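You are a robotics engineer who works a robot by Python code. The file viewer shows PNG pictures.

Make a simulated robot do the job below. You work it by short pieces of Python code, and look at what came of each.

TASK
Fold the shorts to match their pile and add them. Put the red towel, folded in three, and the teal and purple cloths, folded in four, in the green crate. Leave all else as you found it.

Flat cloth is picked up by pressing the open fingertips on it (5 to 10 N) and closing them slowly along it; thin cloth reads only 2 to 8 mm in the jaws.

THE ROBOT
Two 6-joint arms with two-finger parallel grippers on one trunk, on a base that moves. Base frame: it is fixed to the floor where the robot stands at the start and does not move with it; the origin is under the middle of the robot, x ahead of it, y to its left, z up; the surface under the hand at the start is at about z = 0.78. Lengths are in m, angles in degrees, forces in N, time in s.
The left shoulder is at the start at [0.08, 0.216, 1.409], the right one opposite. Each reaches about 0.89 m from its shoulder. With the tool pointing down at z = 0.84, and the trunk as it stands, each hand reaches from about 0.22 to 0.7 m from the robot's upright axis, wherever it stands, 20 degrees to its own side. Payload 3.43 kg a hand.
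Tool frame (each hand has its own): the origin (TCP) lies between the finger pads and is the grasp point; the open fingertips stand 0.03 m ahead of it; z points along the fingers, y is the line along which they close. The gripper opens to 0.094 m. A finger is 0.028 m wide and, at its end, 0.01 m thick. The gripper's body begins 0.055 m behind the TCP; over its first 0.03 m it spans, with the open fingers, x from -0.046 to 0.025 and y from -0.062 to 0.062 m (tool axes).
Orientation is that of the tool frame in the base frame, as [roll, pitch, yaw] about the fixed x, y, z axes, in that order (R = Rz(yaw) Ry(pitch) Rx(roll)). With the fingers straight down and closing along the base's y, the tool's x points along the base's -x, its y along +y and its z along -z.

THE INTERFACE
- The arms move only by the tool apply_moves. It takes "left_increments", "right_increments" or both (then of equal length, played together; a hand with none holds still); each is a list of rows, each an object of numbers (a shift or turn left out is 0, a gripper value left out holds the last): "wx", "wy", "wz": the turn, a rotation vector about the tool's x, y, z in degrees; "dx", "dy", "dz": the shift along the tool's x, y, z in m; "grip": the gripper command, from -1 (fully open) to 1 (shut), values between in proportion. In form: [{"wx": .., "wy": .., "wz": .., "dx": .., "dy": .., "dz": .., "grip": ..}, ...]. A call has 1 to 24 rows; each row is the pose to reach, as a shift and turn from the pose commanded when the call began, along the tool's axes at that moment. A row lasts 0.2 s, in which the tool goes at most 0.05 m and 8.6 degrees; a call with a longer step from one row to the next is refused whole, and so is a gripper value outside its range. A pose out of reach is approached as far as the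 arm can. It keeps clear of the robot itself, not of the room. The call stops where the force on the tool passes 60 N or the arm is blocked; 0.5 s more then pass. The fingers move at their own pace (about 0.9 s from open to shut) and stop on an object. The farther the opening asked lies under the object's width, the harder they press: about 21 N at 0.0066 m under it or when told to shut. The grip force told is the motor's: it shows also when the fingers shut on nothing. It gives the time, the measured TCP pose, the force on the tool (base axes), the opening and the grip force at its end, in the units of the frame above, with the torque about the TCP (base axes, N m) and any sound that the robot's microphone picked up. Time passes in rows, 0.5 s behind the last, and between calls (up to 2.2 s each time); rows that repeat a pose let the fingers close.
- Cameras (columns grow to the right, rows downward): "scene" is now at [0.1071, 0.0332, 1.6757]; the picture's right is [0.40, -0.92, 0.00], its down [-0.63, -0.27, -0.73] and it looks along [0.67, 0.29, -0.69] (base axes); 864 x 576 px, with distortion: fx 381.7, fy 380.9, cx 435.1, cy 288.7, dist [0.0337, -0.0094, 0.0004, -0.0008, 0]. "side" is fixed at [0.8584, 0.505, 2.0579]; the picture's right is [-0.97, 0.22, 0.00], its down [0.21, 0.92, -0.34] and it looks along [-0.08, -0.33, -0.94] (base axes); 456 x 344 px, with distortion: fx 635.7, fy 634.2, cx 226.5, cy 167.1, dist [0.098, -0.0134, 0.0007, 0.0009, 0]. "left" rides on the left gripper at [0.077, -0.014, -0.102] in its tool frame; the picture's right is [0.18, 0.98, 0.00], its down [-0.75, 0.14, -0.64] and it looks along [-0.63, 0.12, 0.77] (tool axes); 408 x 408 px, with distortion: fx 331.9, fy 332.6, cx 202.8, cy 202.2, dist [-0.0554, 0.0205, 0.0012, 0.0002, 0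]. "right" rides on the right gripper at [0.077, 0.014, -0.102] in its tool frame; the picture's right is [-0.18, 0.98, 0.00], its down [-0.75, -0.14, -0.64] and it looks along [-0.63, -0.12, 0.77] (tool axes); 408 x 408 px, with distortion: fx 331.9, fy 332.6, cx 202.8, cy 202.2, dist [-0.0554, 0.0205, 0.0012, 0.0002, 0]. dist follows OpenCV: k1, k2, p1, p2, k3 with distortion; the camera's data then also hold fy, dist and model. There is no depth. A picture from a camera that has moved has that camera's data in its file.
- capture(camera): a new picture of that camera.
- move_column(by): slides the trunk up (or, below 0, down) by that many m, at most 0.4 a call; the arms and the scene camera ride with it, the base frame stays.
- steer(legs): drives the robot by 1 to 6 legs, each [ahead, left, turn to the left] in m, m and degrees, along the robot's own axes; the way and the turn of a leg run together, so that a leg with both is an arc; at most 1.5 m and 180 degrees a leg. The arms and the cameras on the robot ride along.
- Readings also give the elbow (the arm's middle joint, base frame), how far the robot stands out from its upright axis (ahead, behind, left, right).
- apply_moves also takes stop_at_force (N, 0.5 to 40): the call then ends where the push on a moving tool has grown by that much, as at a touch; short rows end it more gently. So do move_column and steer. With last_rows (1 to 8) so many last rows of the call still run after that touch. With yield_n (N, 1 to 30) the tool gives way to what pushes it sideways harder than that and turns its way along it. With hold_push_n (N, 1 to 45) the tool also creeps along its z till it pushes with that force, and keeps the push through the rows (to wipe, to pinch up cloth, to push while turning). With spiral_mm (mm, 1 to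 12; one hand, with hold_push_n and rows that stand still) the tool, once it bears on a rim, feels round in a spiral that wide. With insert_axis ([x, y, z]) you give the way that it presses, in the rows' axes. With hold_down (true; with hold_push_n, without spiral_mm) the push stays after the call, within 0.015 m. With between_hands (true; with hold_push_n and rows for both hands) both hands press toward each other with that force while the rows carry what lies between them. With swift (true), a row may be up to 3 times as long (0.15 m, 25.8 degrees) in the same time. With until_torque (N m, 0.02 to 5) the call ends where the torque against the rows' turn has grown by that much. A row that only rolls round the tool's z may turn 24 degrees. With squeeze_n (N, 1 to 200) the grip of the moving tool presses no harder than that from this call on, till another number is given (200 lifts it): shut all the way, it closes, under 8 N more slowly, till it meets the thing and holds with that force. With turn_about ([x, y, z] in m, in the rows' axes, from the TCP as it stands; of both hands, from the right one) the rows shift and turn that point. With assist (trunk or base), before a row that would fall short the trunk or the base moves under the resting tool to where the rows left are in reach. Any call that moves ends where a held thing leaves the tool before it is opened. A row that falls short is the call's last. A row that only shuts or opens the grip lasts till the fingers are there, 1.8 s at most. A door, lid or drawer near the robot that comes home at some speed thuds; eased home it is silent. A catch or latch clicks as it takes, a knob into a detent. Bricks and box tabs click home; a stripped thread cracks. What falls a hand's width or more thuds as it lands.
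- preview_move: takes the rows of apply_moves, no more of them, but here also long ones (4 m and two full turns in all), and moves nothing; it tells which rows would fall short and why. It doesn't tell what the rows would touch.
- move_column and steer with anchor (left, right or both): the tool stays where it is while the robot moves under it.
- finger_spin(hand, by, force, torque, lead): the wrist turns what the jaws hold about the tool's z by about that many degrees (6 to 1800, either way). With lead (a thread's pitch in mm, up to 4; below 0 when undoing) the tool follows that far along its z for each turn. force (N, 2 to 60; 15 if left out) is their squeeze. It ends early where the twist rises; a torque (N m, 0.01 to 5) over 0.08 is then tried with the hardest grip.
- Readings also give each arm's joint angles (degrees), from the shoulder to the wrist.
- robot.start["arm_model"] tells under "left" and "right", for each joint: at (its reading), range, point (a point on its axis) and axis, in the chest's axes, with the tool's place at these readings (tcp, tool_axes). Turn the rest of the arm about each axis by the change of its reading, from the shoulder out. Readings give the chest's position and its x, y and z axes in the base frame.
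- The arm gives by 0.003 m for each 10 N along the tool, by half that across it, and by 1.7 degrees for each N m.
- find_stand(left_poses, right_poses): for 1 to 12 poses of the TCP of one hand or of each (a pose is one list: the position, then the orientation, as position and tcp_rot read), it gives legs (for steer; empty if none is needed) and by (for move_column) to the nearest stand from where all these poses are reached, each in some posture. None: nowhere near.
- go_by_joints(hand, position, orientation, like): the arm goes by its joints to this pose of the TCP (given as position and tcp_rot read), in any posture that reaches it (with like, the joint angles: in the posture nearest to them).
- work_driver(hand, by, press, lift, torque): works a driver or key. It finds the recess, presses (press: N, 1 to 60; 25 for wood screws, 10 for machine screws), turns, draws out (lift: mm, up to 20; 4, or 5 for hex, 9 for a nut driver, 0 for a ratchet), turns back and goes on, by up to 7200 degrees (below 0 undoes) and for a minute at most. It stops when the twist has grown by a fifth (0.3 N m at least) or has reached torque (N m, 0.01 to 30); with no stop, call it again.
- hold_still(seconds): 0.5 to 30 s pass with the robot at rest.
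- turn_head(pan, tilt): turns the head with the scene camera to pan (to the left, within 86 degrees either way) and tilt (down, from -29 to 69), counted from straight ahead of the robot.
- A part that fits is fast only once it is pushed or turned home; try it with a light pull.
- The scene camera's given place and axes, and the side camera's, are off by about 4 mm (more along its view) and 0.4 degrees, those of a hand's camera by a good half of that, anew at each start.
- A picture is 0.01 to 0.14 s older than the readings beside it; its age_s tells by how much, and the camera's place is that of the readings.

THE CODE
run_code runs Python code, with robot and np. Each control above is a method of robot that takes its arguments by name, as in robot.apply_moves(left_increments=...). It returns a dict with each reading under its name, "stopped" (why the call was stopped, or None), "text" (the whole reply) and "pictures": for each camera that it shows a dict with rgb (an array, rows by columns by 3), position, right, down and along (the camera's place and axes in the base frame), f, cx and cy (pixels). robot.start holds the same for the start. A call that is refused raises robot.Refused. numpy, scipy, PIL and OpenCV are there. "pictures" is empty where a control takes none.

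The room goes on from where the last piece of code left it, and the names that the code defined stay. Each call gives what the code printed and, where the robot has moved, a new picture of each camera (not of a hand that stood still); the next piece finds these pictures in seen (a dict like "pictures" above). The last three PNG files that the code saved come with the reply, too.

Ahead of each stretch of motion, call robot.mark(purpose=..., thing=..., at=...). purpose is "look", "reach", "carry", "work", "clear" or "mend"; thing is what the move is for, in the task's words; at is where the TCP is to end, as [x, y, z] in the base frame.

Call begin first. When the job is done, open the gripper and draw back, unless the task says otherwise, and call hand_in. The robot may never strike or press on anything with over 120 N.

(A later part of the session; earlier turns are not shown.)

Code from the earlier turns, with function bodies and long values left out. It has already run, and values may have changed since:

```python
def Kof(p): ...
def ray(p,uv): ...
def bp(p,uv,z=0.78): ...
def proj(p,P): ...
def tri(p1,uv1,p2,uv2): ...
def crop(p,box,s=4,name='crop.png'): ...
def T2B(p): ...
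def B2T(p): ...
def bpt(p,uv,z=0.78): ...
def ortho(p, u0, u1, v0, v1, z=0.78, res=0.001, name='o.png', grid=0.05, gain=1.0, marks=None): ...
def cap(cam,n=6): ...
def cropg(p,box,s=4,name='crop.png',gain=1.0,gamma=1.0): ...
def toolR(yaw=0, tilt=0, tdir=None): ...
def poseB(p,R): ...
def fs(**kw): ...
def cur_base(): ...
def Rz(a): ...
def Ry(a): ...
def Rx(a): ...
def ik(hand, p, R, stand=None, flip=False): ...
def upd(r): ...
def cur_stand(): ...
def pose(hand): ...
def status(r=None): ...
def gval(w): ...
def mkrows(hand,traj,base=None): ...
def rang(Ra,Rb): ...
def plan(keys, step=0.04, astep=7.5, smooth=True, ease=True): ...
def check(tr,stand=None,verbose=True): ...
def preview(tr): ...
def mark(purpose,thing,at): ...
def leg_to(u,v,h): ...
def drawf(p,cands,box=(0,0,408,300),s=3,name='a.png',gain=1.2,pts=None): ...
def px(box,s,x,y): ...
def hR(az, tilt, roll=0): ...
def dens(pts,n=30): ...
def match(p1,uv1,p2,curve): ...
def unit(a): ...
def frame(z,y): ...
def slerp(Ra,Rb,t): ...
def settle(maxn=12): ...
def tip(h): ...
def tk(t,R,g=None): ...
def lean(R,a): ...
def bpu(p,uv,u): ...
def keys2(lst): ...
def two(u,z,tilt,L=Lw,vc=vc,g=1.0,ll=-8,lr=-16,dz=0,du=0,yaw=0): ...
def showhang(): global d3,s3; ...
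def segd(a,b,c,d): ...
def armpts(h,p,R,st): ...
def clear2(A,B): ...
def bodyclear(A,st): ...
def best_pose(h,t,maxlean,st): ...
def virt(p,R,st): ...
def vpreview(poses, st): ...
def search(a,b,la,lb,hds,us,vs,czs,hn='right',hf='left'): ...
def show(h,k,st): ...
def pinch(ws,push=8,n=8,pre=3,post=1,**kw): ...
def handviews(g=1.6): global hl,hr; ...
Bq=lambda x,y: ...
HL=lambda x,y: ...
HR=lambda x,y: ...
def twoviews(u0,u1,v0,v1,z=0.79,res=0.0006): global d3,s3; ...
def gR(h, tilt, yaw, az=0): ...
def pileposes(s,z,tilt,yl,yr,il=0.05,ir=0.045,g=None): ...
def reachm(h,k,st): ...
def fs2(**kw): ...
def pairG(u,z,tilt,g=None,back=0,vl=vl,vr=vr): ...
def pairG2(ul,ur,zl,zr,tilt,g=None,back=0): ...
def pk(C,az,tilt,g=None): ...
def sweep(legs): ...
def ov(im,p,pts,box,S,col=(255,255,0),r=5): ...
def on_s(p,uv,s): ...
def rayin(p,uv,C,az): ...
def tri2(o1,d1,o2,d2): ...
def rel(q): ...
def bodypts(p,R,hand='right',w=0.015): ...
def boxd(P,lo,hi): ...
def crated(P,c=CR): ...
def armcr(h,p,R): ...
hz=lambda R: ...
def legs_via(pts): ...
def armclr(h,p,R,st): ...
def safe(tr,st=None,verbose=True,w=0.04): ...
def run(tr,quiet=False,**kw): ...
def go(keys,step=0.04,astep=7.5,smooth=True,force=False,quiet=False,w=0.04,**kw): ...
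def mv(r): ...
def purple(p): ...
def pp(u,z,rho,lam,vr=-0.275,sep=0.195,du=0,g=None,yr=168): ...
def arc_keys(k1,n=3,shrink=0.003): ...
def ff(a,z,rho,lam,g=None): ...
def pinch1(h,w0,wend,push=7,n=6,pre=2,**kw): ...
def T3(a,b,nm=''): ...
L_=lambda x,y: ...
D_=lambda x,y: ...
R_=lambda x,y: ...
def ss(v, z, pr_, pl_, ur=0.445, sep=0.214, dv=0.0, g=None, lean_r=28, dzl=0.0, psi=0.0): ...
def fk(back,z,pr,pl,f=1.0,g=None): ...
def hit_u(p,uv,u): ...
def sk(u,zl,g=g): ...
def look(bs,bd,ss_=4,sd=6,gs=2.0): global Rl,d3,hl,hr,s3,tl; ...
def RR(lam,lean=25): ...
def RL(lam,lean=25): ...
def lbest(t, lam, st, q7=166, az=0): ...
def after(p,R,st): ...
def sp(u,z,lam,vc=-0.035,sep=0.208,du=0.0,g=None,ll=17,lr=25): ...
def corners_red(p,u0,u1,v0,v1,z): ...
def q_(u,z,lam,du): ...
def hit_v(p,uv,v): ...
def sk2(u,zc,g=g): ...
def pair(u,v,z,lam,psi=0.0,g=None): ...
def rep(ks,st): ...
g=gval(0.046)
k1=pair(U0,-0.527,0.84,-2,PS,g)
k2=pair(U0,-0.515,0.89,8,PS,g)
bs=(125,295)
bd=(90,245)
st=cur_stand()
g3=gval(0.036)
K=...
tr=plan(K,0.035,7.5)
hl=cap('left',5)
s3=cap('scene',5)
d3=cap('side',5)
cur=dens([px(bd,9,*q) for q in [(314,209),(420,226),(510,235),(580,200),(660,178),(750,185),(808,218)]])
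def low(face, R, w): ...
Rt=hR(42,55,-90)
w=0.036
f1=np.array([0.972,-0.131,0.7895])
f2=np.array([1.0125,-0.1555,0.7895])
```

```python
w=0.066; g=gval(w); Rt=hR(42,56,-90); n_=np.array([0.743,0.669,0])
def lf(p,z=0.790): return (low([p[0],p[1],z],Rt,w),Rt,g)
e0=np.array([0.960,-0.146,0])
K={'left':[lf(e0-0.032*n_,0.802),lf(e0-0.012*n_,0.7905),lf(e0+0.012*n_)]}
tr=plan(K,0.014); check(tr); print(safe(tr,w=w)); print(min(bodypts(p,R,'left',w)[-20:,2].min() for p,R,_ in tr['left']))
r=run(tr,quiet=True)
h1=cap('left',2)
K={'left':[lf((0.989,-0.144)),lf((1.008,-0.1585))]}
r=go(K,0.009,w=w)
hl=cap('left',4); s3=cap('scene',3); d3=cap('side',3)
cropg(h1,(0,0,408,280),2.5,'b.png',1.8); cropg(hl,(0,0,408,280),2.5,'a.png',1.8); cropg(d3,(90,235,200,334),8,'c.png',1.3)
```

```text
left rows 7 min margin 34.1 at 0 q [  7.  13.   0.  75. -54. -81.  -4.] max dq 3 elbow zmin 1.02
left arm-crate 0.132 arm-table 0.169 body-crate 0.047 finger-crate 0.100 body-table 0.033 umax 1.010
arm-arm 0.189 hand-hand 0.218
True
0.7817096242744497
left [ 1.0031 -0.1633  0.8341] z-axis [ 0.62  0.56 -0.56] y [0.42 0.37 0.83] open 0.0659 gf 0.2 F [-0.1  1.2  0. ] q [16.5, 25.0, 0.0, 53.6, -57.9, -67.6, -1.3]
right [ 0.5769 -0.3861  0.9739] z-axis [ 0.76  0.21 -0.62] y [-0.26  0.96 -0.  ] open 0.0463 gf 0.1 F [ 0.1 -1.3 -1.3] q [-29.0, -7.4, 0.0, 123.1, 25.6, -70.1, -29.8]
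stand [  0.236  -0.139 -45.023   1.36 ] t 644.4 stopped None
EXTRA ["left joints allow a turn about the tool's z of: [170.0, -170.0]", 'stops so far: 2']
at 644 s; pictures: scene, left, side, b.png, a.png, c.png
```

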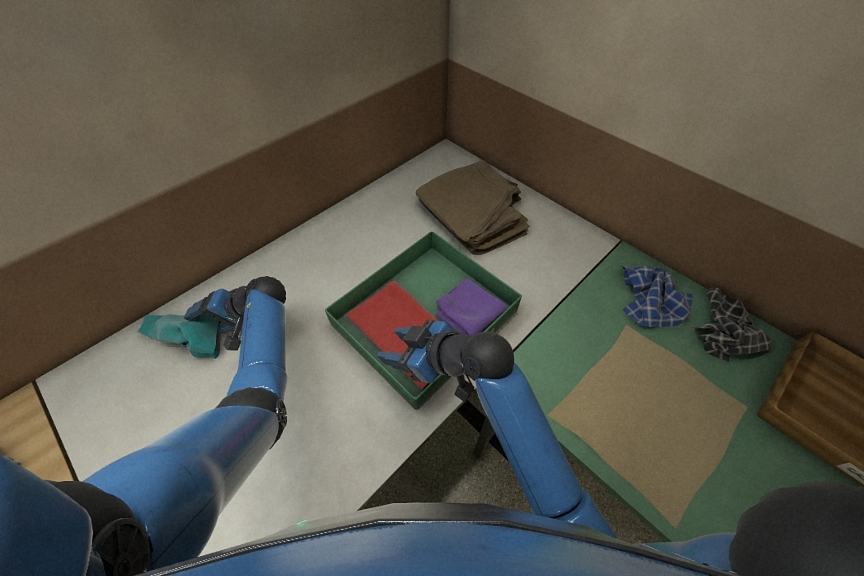

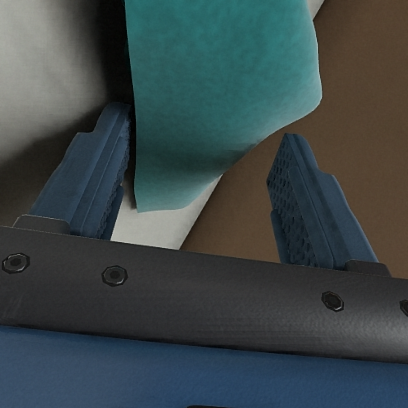

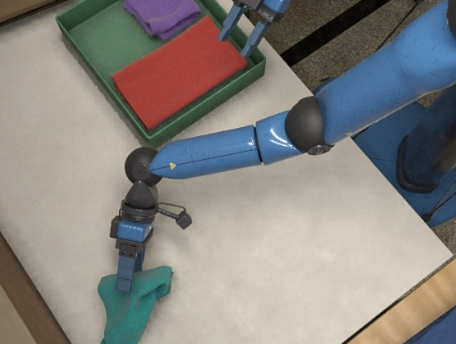

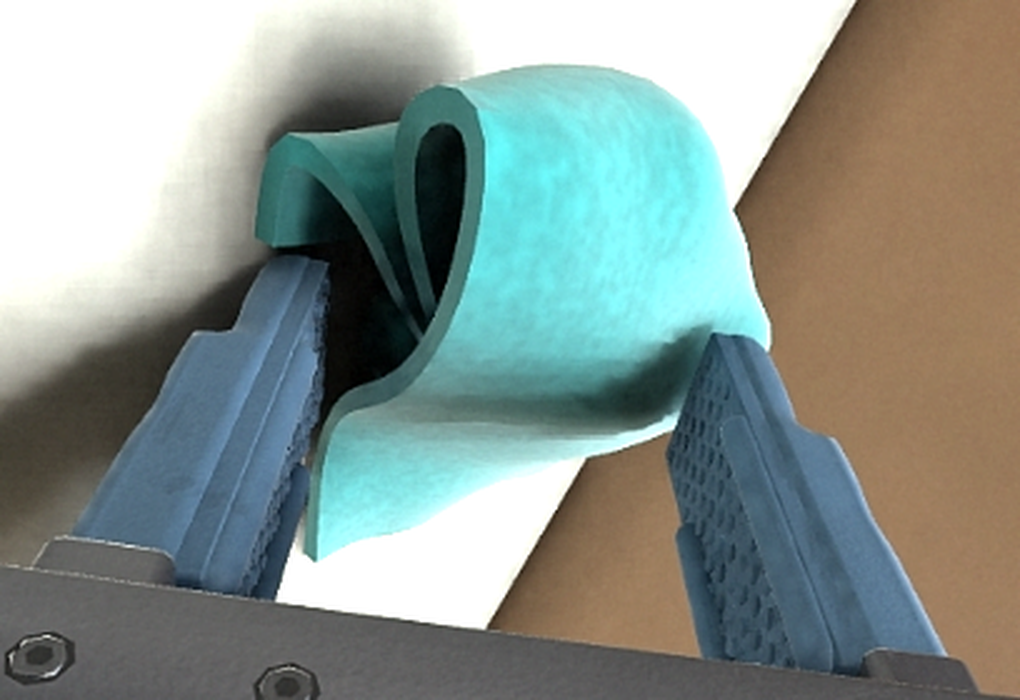

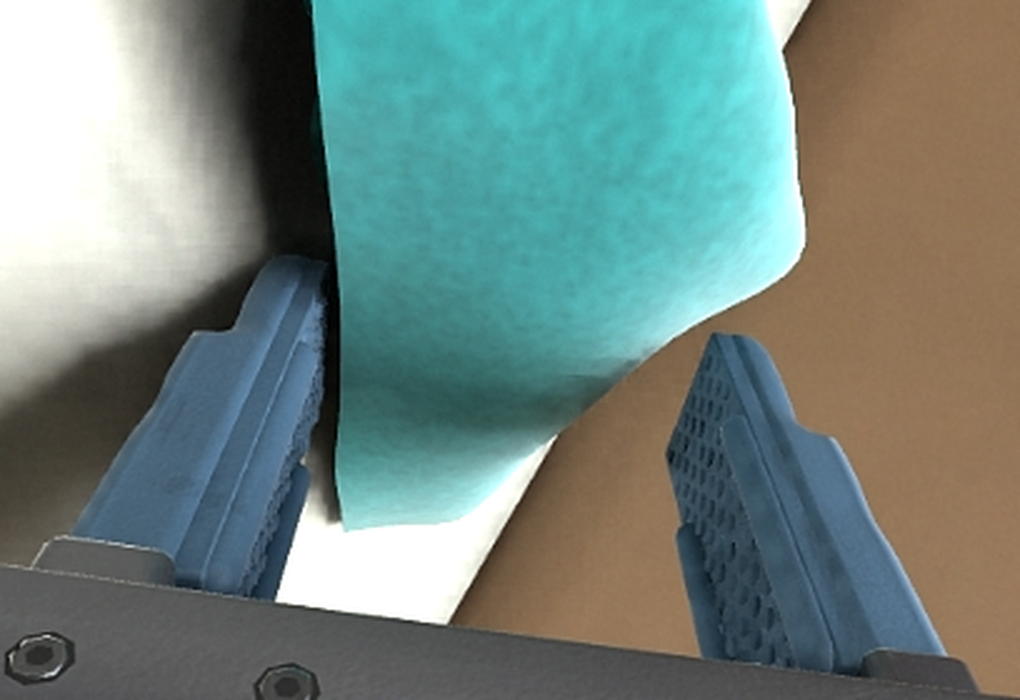

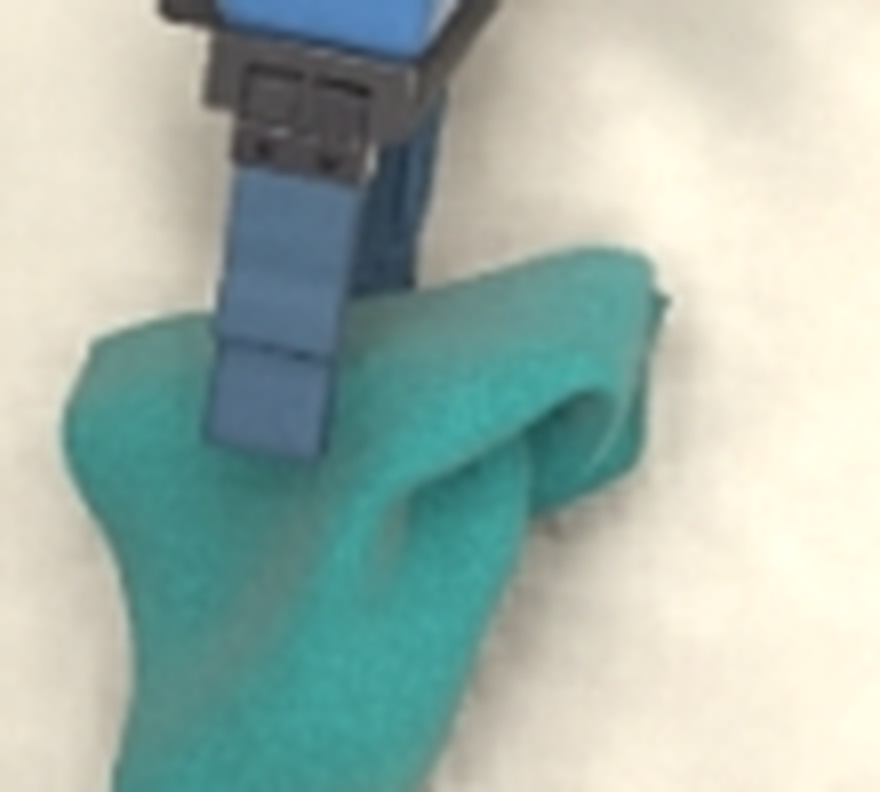

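```python
Rl=pose('left')[1]; tl=tip('left'); print(tl); bd=(90,235)
d3=cap('side',8); hl=cap('left',6); hr=cap('right',4); s3=cap('scene',6)
T3((hl,(343/2.5,530/2.5)),(d3,px(bd,8,92,345)),'corner')
cur=dens([px(bd,8,*q) for q in [(92,345),(150,322),(215,315),(350,300),(420,290),(520,262),(600,245),(650,260)]])
for q in [(336,460),(340,380),(336,270),(326,150),(315,30)]: print(q,match(hl,(q[0]/2.5,q[1]/2.5),d3,cur))
cur=dens([px(bd,8,*q) for q in [(92,345),(66,410),(75,470),(118,560),(133,650),(120,730)]])
for q in [(400,524),(460,518),(520,465),(600,397),(700,320)]: print('far',q,match(hl,(q[0]/2.5,q[1]/2.5),d3,cur))
cropg(d3,(90,255,150,315),14,'b.png',1.4); cropg(hr,(200,20,360,130),6,'c.png',1.5); cropg(s3,(125,290,245,370),9,'a.png',1.6)
```

```text
[ 1.02162767 -0.14665542  0.81736767]
corner [ 1.0594 -0.1942  0.7855] 0.0031 in left tip frame [-0.0607 -0.0285  0.0147]
(336, 460) [([1.023, -0.177, 0.796], np.float64(0.0003))]
(340, 380) [([1.002, -0.164, 0.801], np.float64(0.0007))]
(336, 270) [([0.979, -0.152, 0.807], np.float64(0.0005))]
(326, 150) [([0.959, -0.143, 0.812], np.float64(0.0001))]
(315, 30) [([0.946, -0.137, 0.815], np.float64(0.0))]
far (400, 524) [([1.071, -0.185, 0.792], np.float64(0.0))]
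far (460, 518) [([1.074, -0.177, 0.804], np.float64(0.0003))]
far (520, 465) [([1.078, -0.158, 0.809], np.float64(0.0))]
far (600, 397) [([1.083, -0.132, 0.817], np.float64(0.0001))]
far (700, 320) [([1.098, -0.102, 0.826], np.float64(0.0059))]
at 644 s; pictures: b.png, c.png, a.png
```

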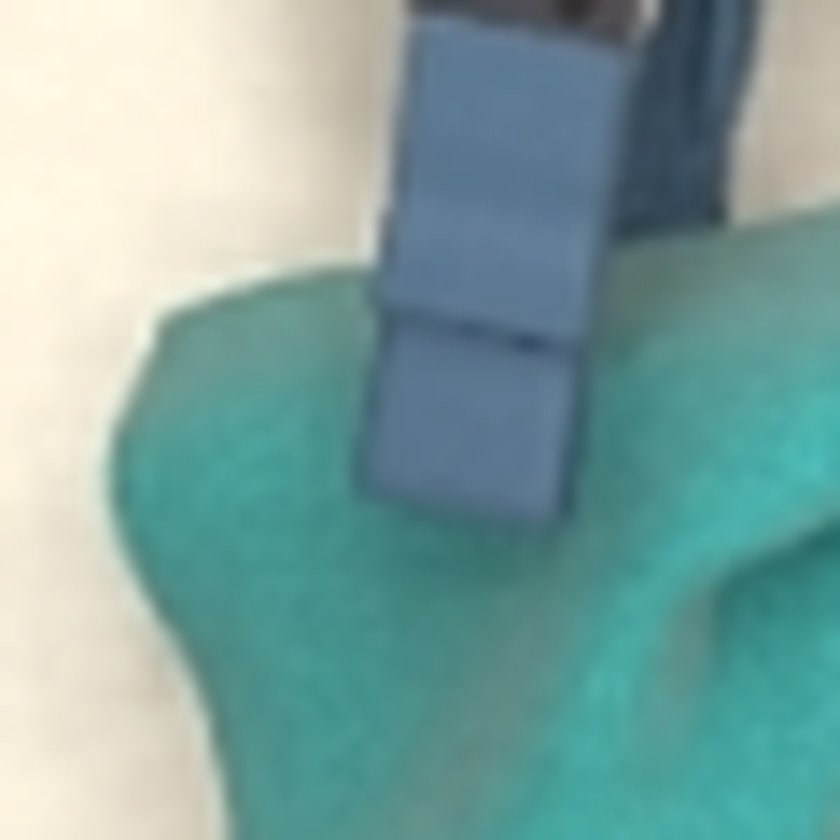

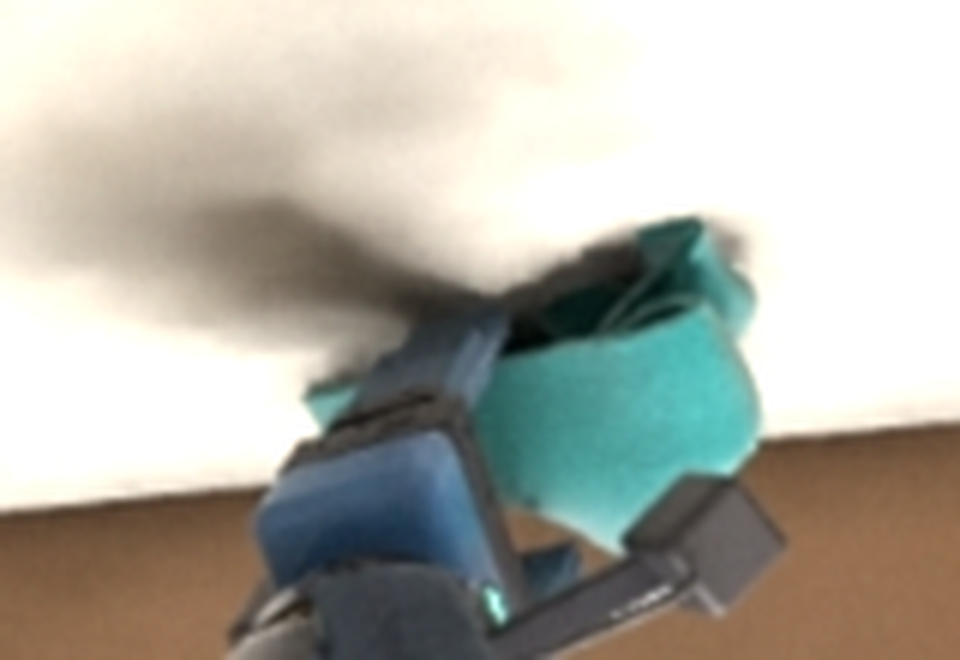

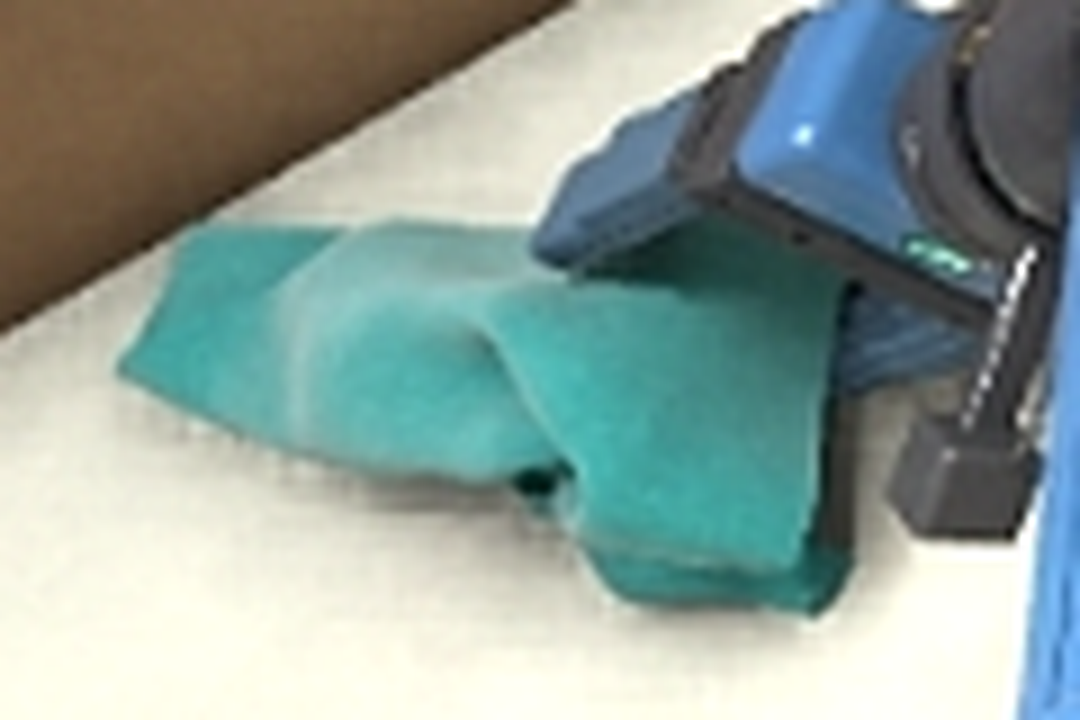

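```python
status()
s3=cap('scene',5); d3=cap('side',5); hl=cap('left',4); Rl=pose('left')[1]; tl=tip('left')
print(proj(s3,T2B([1.03,-0.13,0.8])),proj(d3,T2B([1.03,-0.13,0.8])))
cropg(s3,(0,0,864,576),1.5,'a.png',1.4)
cropg(d3,(0,0,456,344),2.5,'b.png',1.2)
cropg(hl,(0,0,408,408),2.4,'h.png',1.5)
```

```text
left [ 1.0031 -0.1633  0.8341] z-axis [ 0.62  0.56 -0.56] y [0.42 0.37 0.83] open 0.0659 gf 0.2 F [-0.1  1.2  0. ] q [16.5, 25.0, 0.0, 53.6, -57.9, -67.6, -1.3]
right [ 0.5769 -0.3861  0.9739] z-axis [ 0.76  0.21 -0.62] y [-0.26  0.96 -0.  ] open 0.0463 gf 0.1 F [ 0.1 -1.3 -1.3] q [-29.0, -7.4, 0.0, 123.1, 25.6, -70.1, -29.8]
stand [  0.236  -0.139 -45.023   1.36 ] t 644.4 stopped None
EXTRA ["left joints allow a turn about the tool's z of: [170.0, -170.0]", 'stops so far: 2']
[[198.10564686 327.25989798]] [[130.43499142 294.81457753]]
at 644 s; pictures: a.png, b.png, h.png
```

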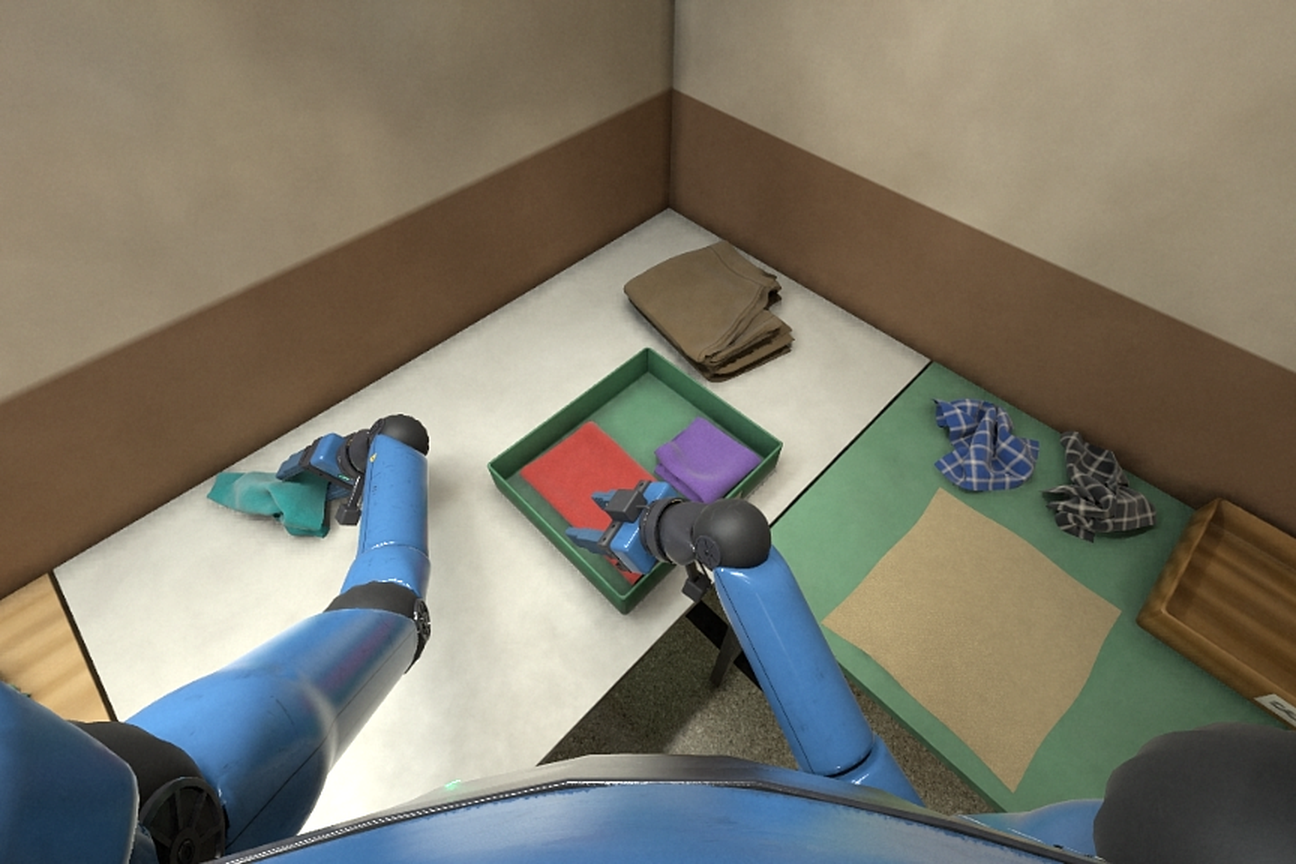

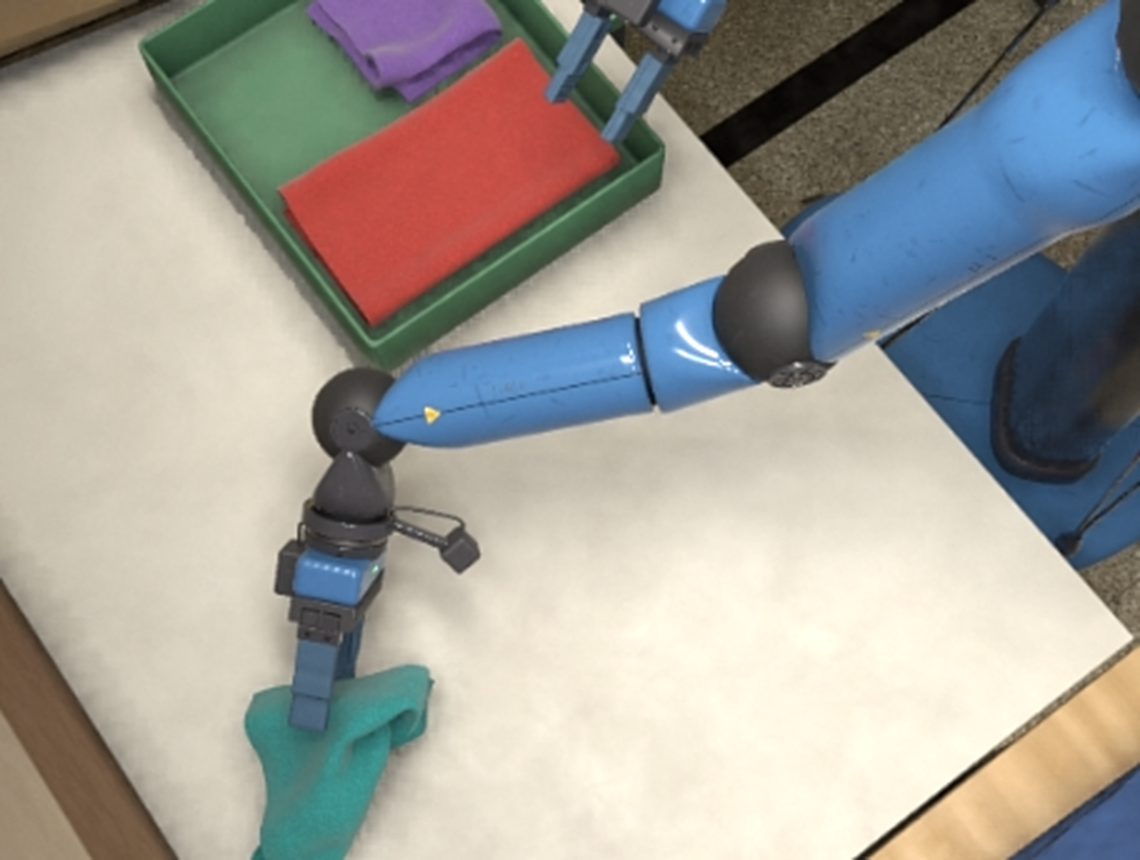

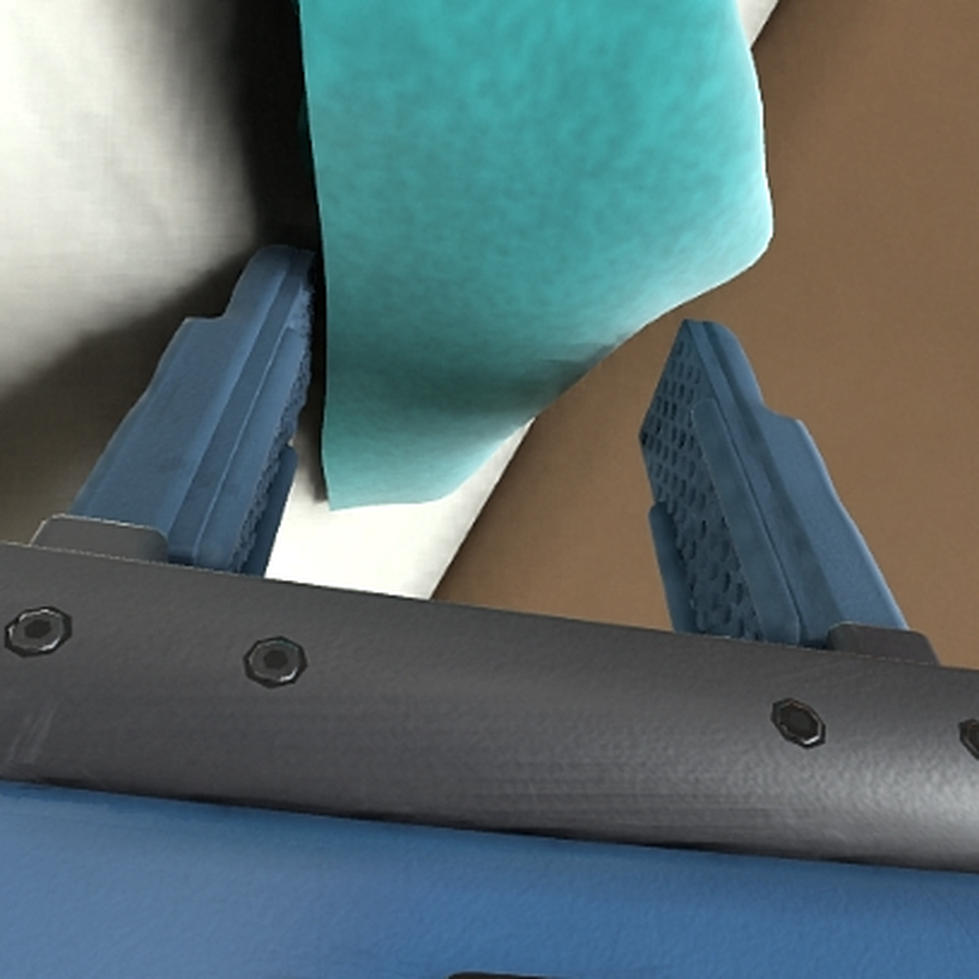

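```python
st=cur_stand()
E=np.array([1.002,-0.164]); ea=np.array([0.891,-0.454]); en=np.array([0.454,0.891])
def fp(al,dp,z): return [*(E+ea*al+en*dp),z]
for az in [55,63,70]:
    for tilt in [60,65,68,72]:
        R=hR(az,tilt,-90); P=low(fp(0.006,0.018,0.7905),R,0.066)
        q,m,el=ik('left',P,R)
        print(az,tilt,q.round(0),round(m,1),end=' ')
        safe({'left':[(P,R,None)]},w=0.066)
# hood silhouette in finger mid-plane
P0,R0_=pose('left')
def hit_plane(p,uv,o,n):
    c=B2T(p['position']); d=B2T(p['position']+ray(p,uv)[0])-c; return c+d*((o-c)@n)/(d@n)
for xy in [(320,250),(327,400),(330,505),(435,500),(530,420),(650,325),(765,255),(772,200),(755,55)]:
    Q=hit_plane(hl,px((0,0),2.4,*xy),P0,R0_[:,0]); print(xy,Q.round(3),(R0_.T@(Q-tip('left'))).round(3))
```

```text
55 60 [ 16.  40.   0.  25. -64. -73.  20.] 23.5 left arm-crate 0.133 arm-table 0.157 body-crate 0.142 finger-crate 0.193 body-table 0.028 umax 1.049
arm-arm 0.254 hand-hand 0.312
55 65 [ 14.  42.   0.  17. -70. -74.  27.] -6.0 left arm-crate 0.113 arm-table 0.140 body-crate 0.139 finger-crate 0.191 body-table 0.020 umax 1.045
arm-arm 0.251 hand-hand 0.311
55 68 [ 14.  42.   0.  17. -73. -76.  29.] -12.5 left arm-crate 0.102 arm-table 0.129 body-crate 0.137 finger-crate 0.191 body-table 0.015 umax 1.043
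arm-arm 0.245 hand-hand 0.311
55 72 [ 13.  41.   0.  17. -76. -78.  30.] -21.7 left arm-crate 0.087 arm-table 0.115 body-crate 0.135 finger-crate 0.190 body-table 0.009 umax 1.040
arm-arm 0.237 hand-hand 0.309
63 60 [ 16.  45.   0.  17. -62. -78.  26.] -16.8 left arm-crate 0.143 arm-table 0.157 body-crate 0.140 finger-crate 0.193 body-table 0.028 umax 1.045
arm-arm 0.266 hand-hand 0.311
63 65 [ 14.  44.   0.  17. -66. -81.  28.] -27.6 left arm-crate 0.125 arm-table 0.140 body-crate 0.133 finger-crate 0.192 body-table 0.020 umax 1.043
arm-arm 0.255 hand-hand 0.311
63 68 [ 14.  43.   0.  17. -69. -83.  29.] -34.6 left arm-crate 0.115 arm-table 0.129 body-crate 0.130 finger-crate 0.191 body-table 0.015 umax 1.041
arm-arm 0.249 hand-hand 0.310
63 72 [ 13.  42.   0.  17. -72. -85.  31.] -44.3 left arm-crate 0.101 arm-table 0.115 body-crate 0.126 finger-crate 0.191 body-table 0.009 umax 1.039
arm-arm 0.242 hand-hand 0.308
70 60 [ 16.  46.   0.  17. -59. -84.  28.] -35.0 left arm-crate 0.154 arm-table 0.157 body-crate 0.130 finger-crate 0.195 body-table 0.028 umax 1.050
arm-arm 0.272 hand-hand 0.314
70 65 [ 15.  45.   0.  17. -63. -87.  30.] -46.7 left arm-crate 0.138 arm-table 0.140 body-crate 0.122 finger-crate 0.194 body-table 0.020 umax 1.046
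arm-arm 0.262 hand-hand 0.314
70 68 [ 14.  44.   0.  17. -66. -89.  31.] -54.1 left arm-crate 0.128 arm-table 0.129 body-crate 0.119 finger-crate 0.194 body-table 0.015 umax 1.044
arm-arm 0.256 hand-hand 0.313
70 72 [ 13.  44.   0.  17. -69. -91.  32.] -64.3 left arm-crate 0.115 arm-table 0.115 body-crate 0.115 finger-crate 0.193 body-table 0.009 umax 1.041
arm-arm 0.248 hand-hand 0.311
(320, 250) [ 1.027 -0.142  0.768] [ 0.    -0.037  0.034]
(327, 400) [ 0.997 -0.169  0.808] [-0.    -0.027 -0.023]
(330, 505) [ 0.983 -0.182  0.826] [-0.    -0.022 -0.048]
(435, 500) [ 0.992 -0.174  0.836] [-0.    -0.007 -0.044]
(530, 420) [ 1.013 -0.154  0.835] [-0.     0.008 -0.019]
(650, 325) [ 1.052 -0.119  0.834] [0.    0.037 0.025]
(765, 255) [ 1.105 -0.072  0.839] [-0.     0.081  0.081]
(772, 200) [ 1.146 -0.035  0.825] [-0.     0.099  0.134]
(755, 55) [1.37  0.166 0.72 ] [0.    0.18  0.443]
at 644 s; pictures: none, as the robot has not moved
```

```python
for az in [42,46,50]:
    for tilt in [56,60,63,66]:
        R=hR(az,tilt,-90); o=[]
        for al,dp,z in [(0.005,0.018,0.7905),(0.006,0.024,0.80),(0.006,0.027,0.82)]:
            P=low(fp(al,dp,z),R,0.066); o.append(round(reachm('left',(P,R),st)[0],3))
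        print(az,tilt,o,np.round(armclr('left',low(fp(0.005,0.018,0.7905),R,0.066),R,st),3))
box=(95,255,175,344); cropg(d3,box,11,'b.png',1.4)
cropg(s3,(125,280,255,370),8,'a.png',1.8)
```

```text
42 56 [np.float64(0.042), np.float64(0.047), np.float64(0.059)] [0.149 0.169]
42 60 [np.float64(0.036), np.float64(0.042), np.float64(0.054)] [0.133 0.157]
42 63 [np.float64(0.031), np.float64(0.037), np.float64(0.05)] [0.121 0.147]
42 66 [np.float64(0.026), np.float64(0.032), np.float64(0.045)] [0.109 0.136]
46 56 [np.float64(0.033), np.float64(0.038), np.float64(0.05)] [0.147 0.169]
46 60 [np.float64(0.027), np.float64(0.032), np.float64(0.045)] [0.131 0.157]
46 63 [np.float64(0.022), np.float64(0.027), np.float64(0.04)] [0.118 0.147]
46 66 [np.float64(0.016), np.float64(0.022), np.float64(0.035)] [0.106 0.136]
50 56 [np.float64(0.023), np.float64(0.028), np.float64(0.041)] [0.147 0.169]
50 60 [np.float64(0.017), np.float64(0.022), np.float64(0.035)] [0.13  0.157]
50 63 [np.float64(0.012), np.float64(0.017), np.float64(0.03)] [0.118 0.147]
50 66 [np.float64(0.006), np.float64(0.011), np.float64(0.024)] [0.106 0.136]
at 644 s; pictures: b.png, a.png
```

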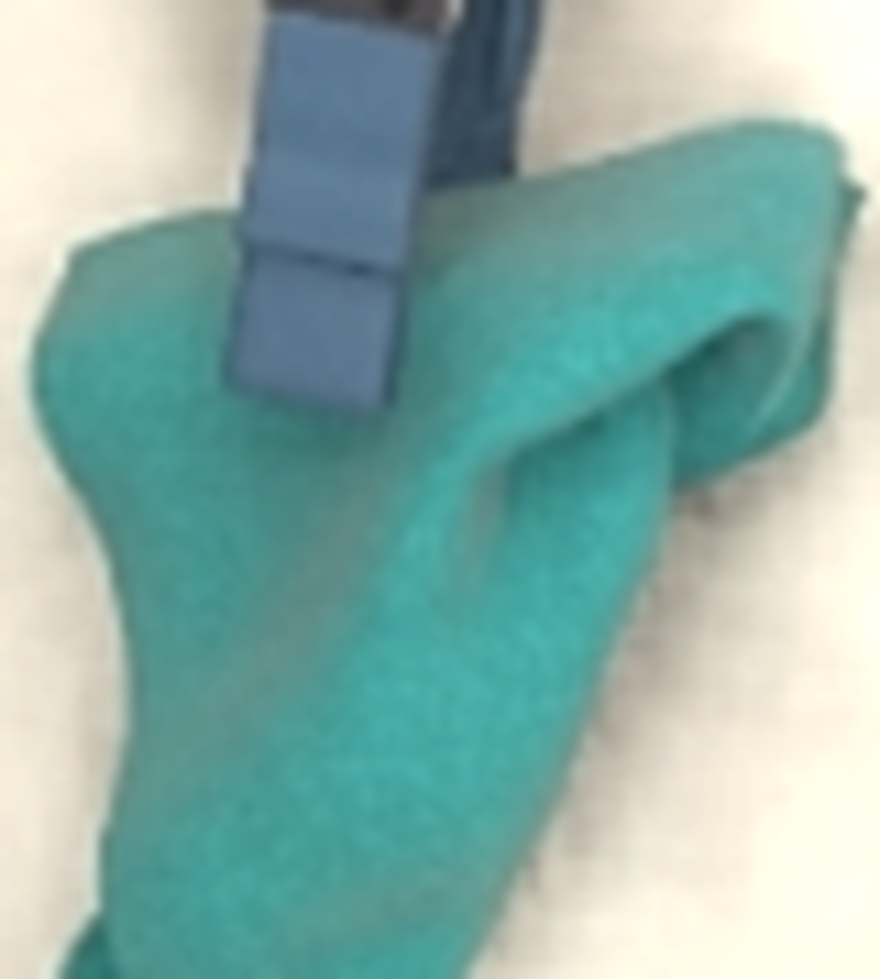

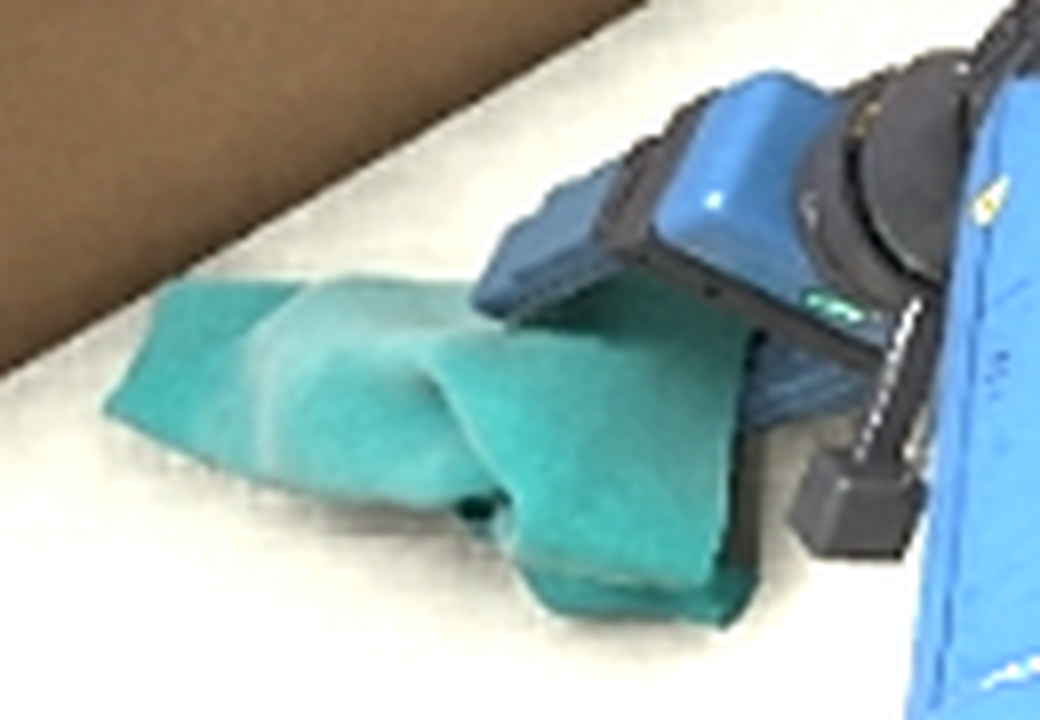

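```python
w=0.066; g=gval(w)
Ra=hR(45,63,-90); Rb_=hR(46,66,-90)
ks=[(low(fp(0.004,0.009,0.7908),Ra,w),Ra,g),(low(fp(0.005,0.021,0.7908),Rb_,w),Rb_,g)]
mark('reach','teal cloth: its free edge near the corner',ks[-1][0])
tr=plan({'left':ks},0.008,4); check(tr); safe(tr,w=w)
r=run(tr)
look((125,280,255,370),(95,255,175,344),7,10); cropg(hl,(0,0,408,300),2.6,'h.png',1.6)
```

```text
left rows 4 min margin 36.3 at 3 q [ 15.  30.   0.  38. -71. -69.  15.] max dq 6 elbow zmin 1.05
left arm-crate 0.109 arm-table 0.137 body-crate 0.132 finger-crate 0.182 body-table 0.019 umax 1.048
arm-arm 0.234 hand-hand 0.310
left [ 1.0061 -0.1573  0.8337] z-axis [ 0.63  0.66 -0.41] y [0.28 0.29 0.91] open 0.0659 gf 0.0 F [-0.1 -1.3 -1.7] q [15.0, 30.2, 0.0, 38.8, -71.2, -69.4, 14.6]
right [ 0.5768 -0.3861  0.9739] z-axis [ 0.76  0.2  -0.62] y [-0.26  0.97 -0.  ] open 0.0463 gf 0.0 F [ 0.  -1.2 -1.2] q [-29.0, -7.4, 0.0, 123.1, 25.6, -70.1, -29.8]
stand [  0.236  -0.139 -45.023   1.36 ] t 645.7 stopped None
EXTRA ["left joints allow a turn about the tool's z of: [180.0, -150.0]", 'stops so far: 2']
at 646 s; pictures: scene, left, side, a.png, b.png, h.png
```

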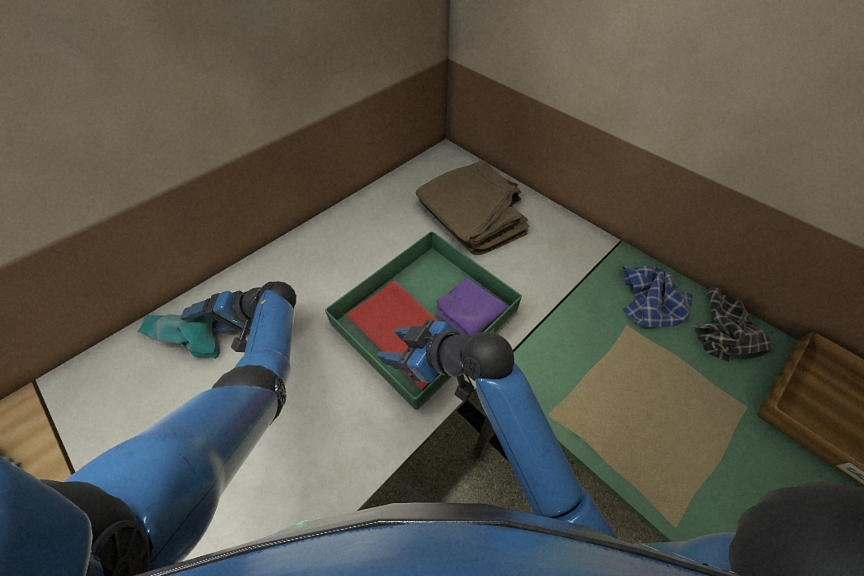

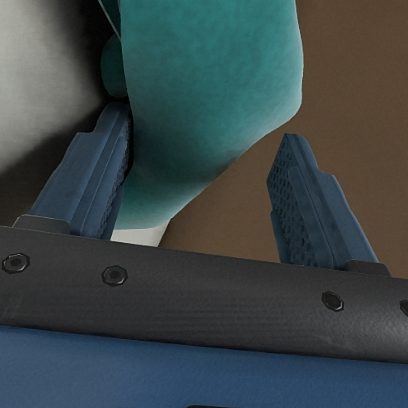

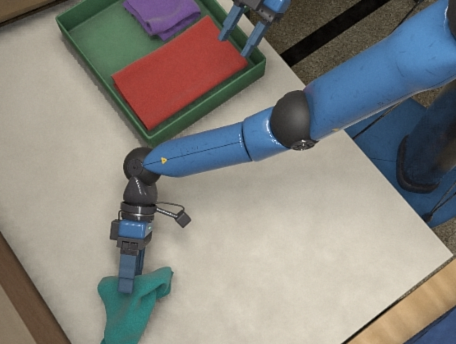

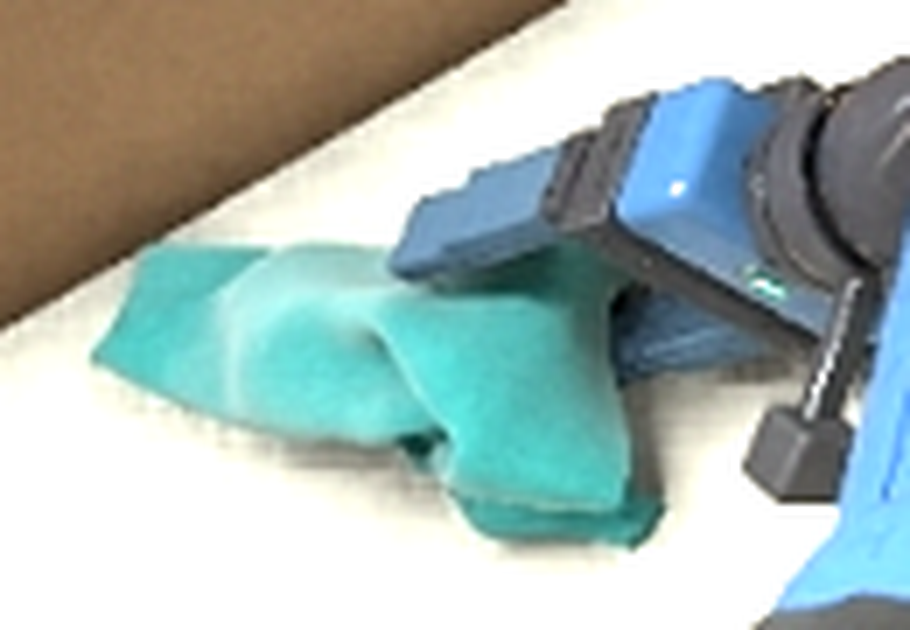

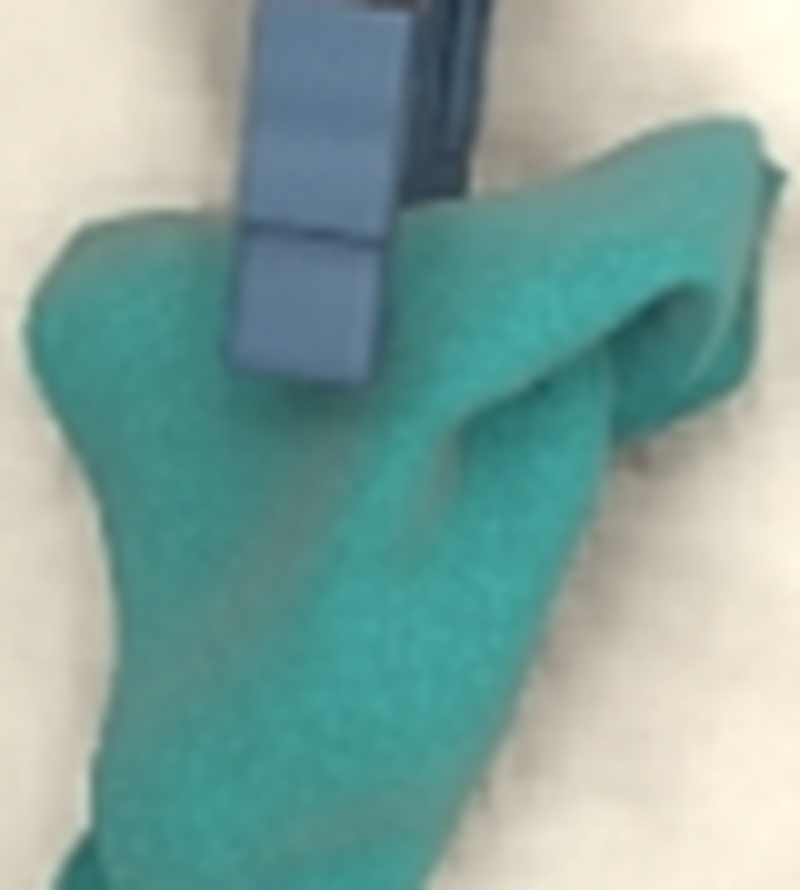

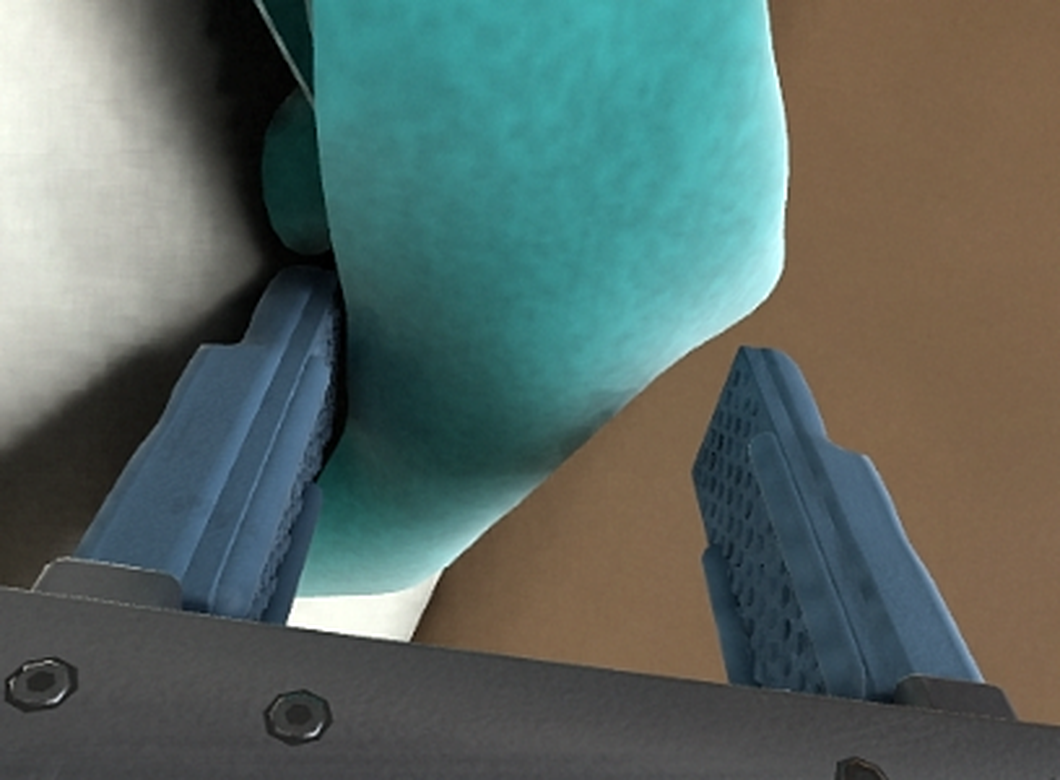

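```python
P0,R0_=pose('left')
box=(60,60,200,250); drawf(hl,[(P0,R0_,0.066)],box,5.5,'h.png',2.4)
bs=(185,295,250,365); drawf(s3,[(P0,R0_,0.066)],bs,14,'a.png',2.4)
bd=(95,255,175,310); drawf(d3,[(P0,R0_,0.066)],bd,13,'b.png',1.4)
```

```text
at 646 s; pictures: h.png, a.png, b.png
```

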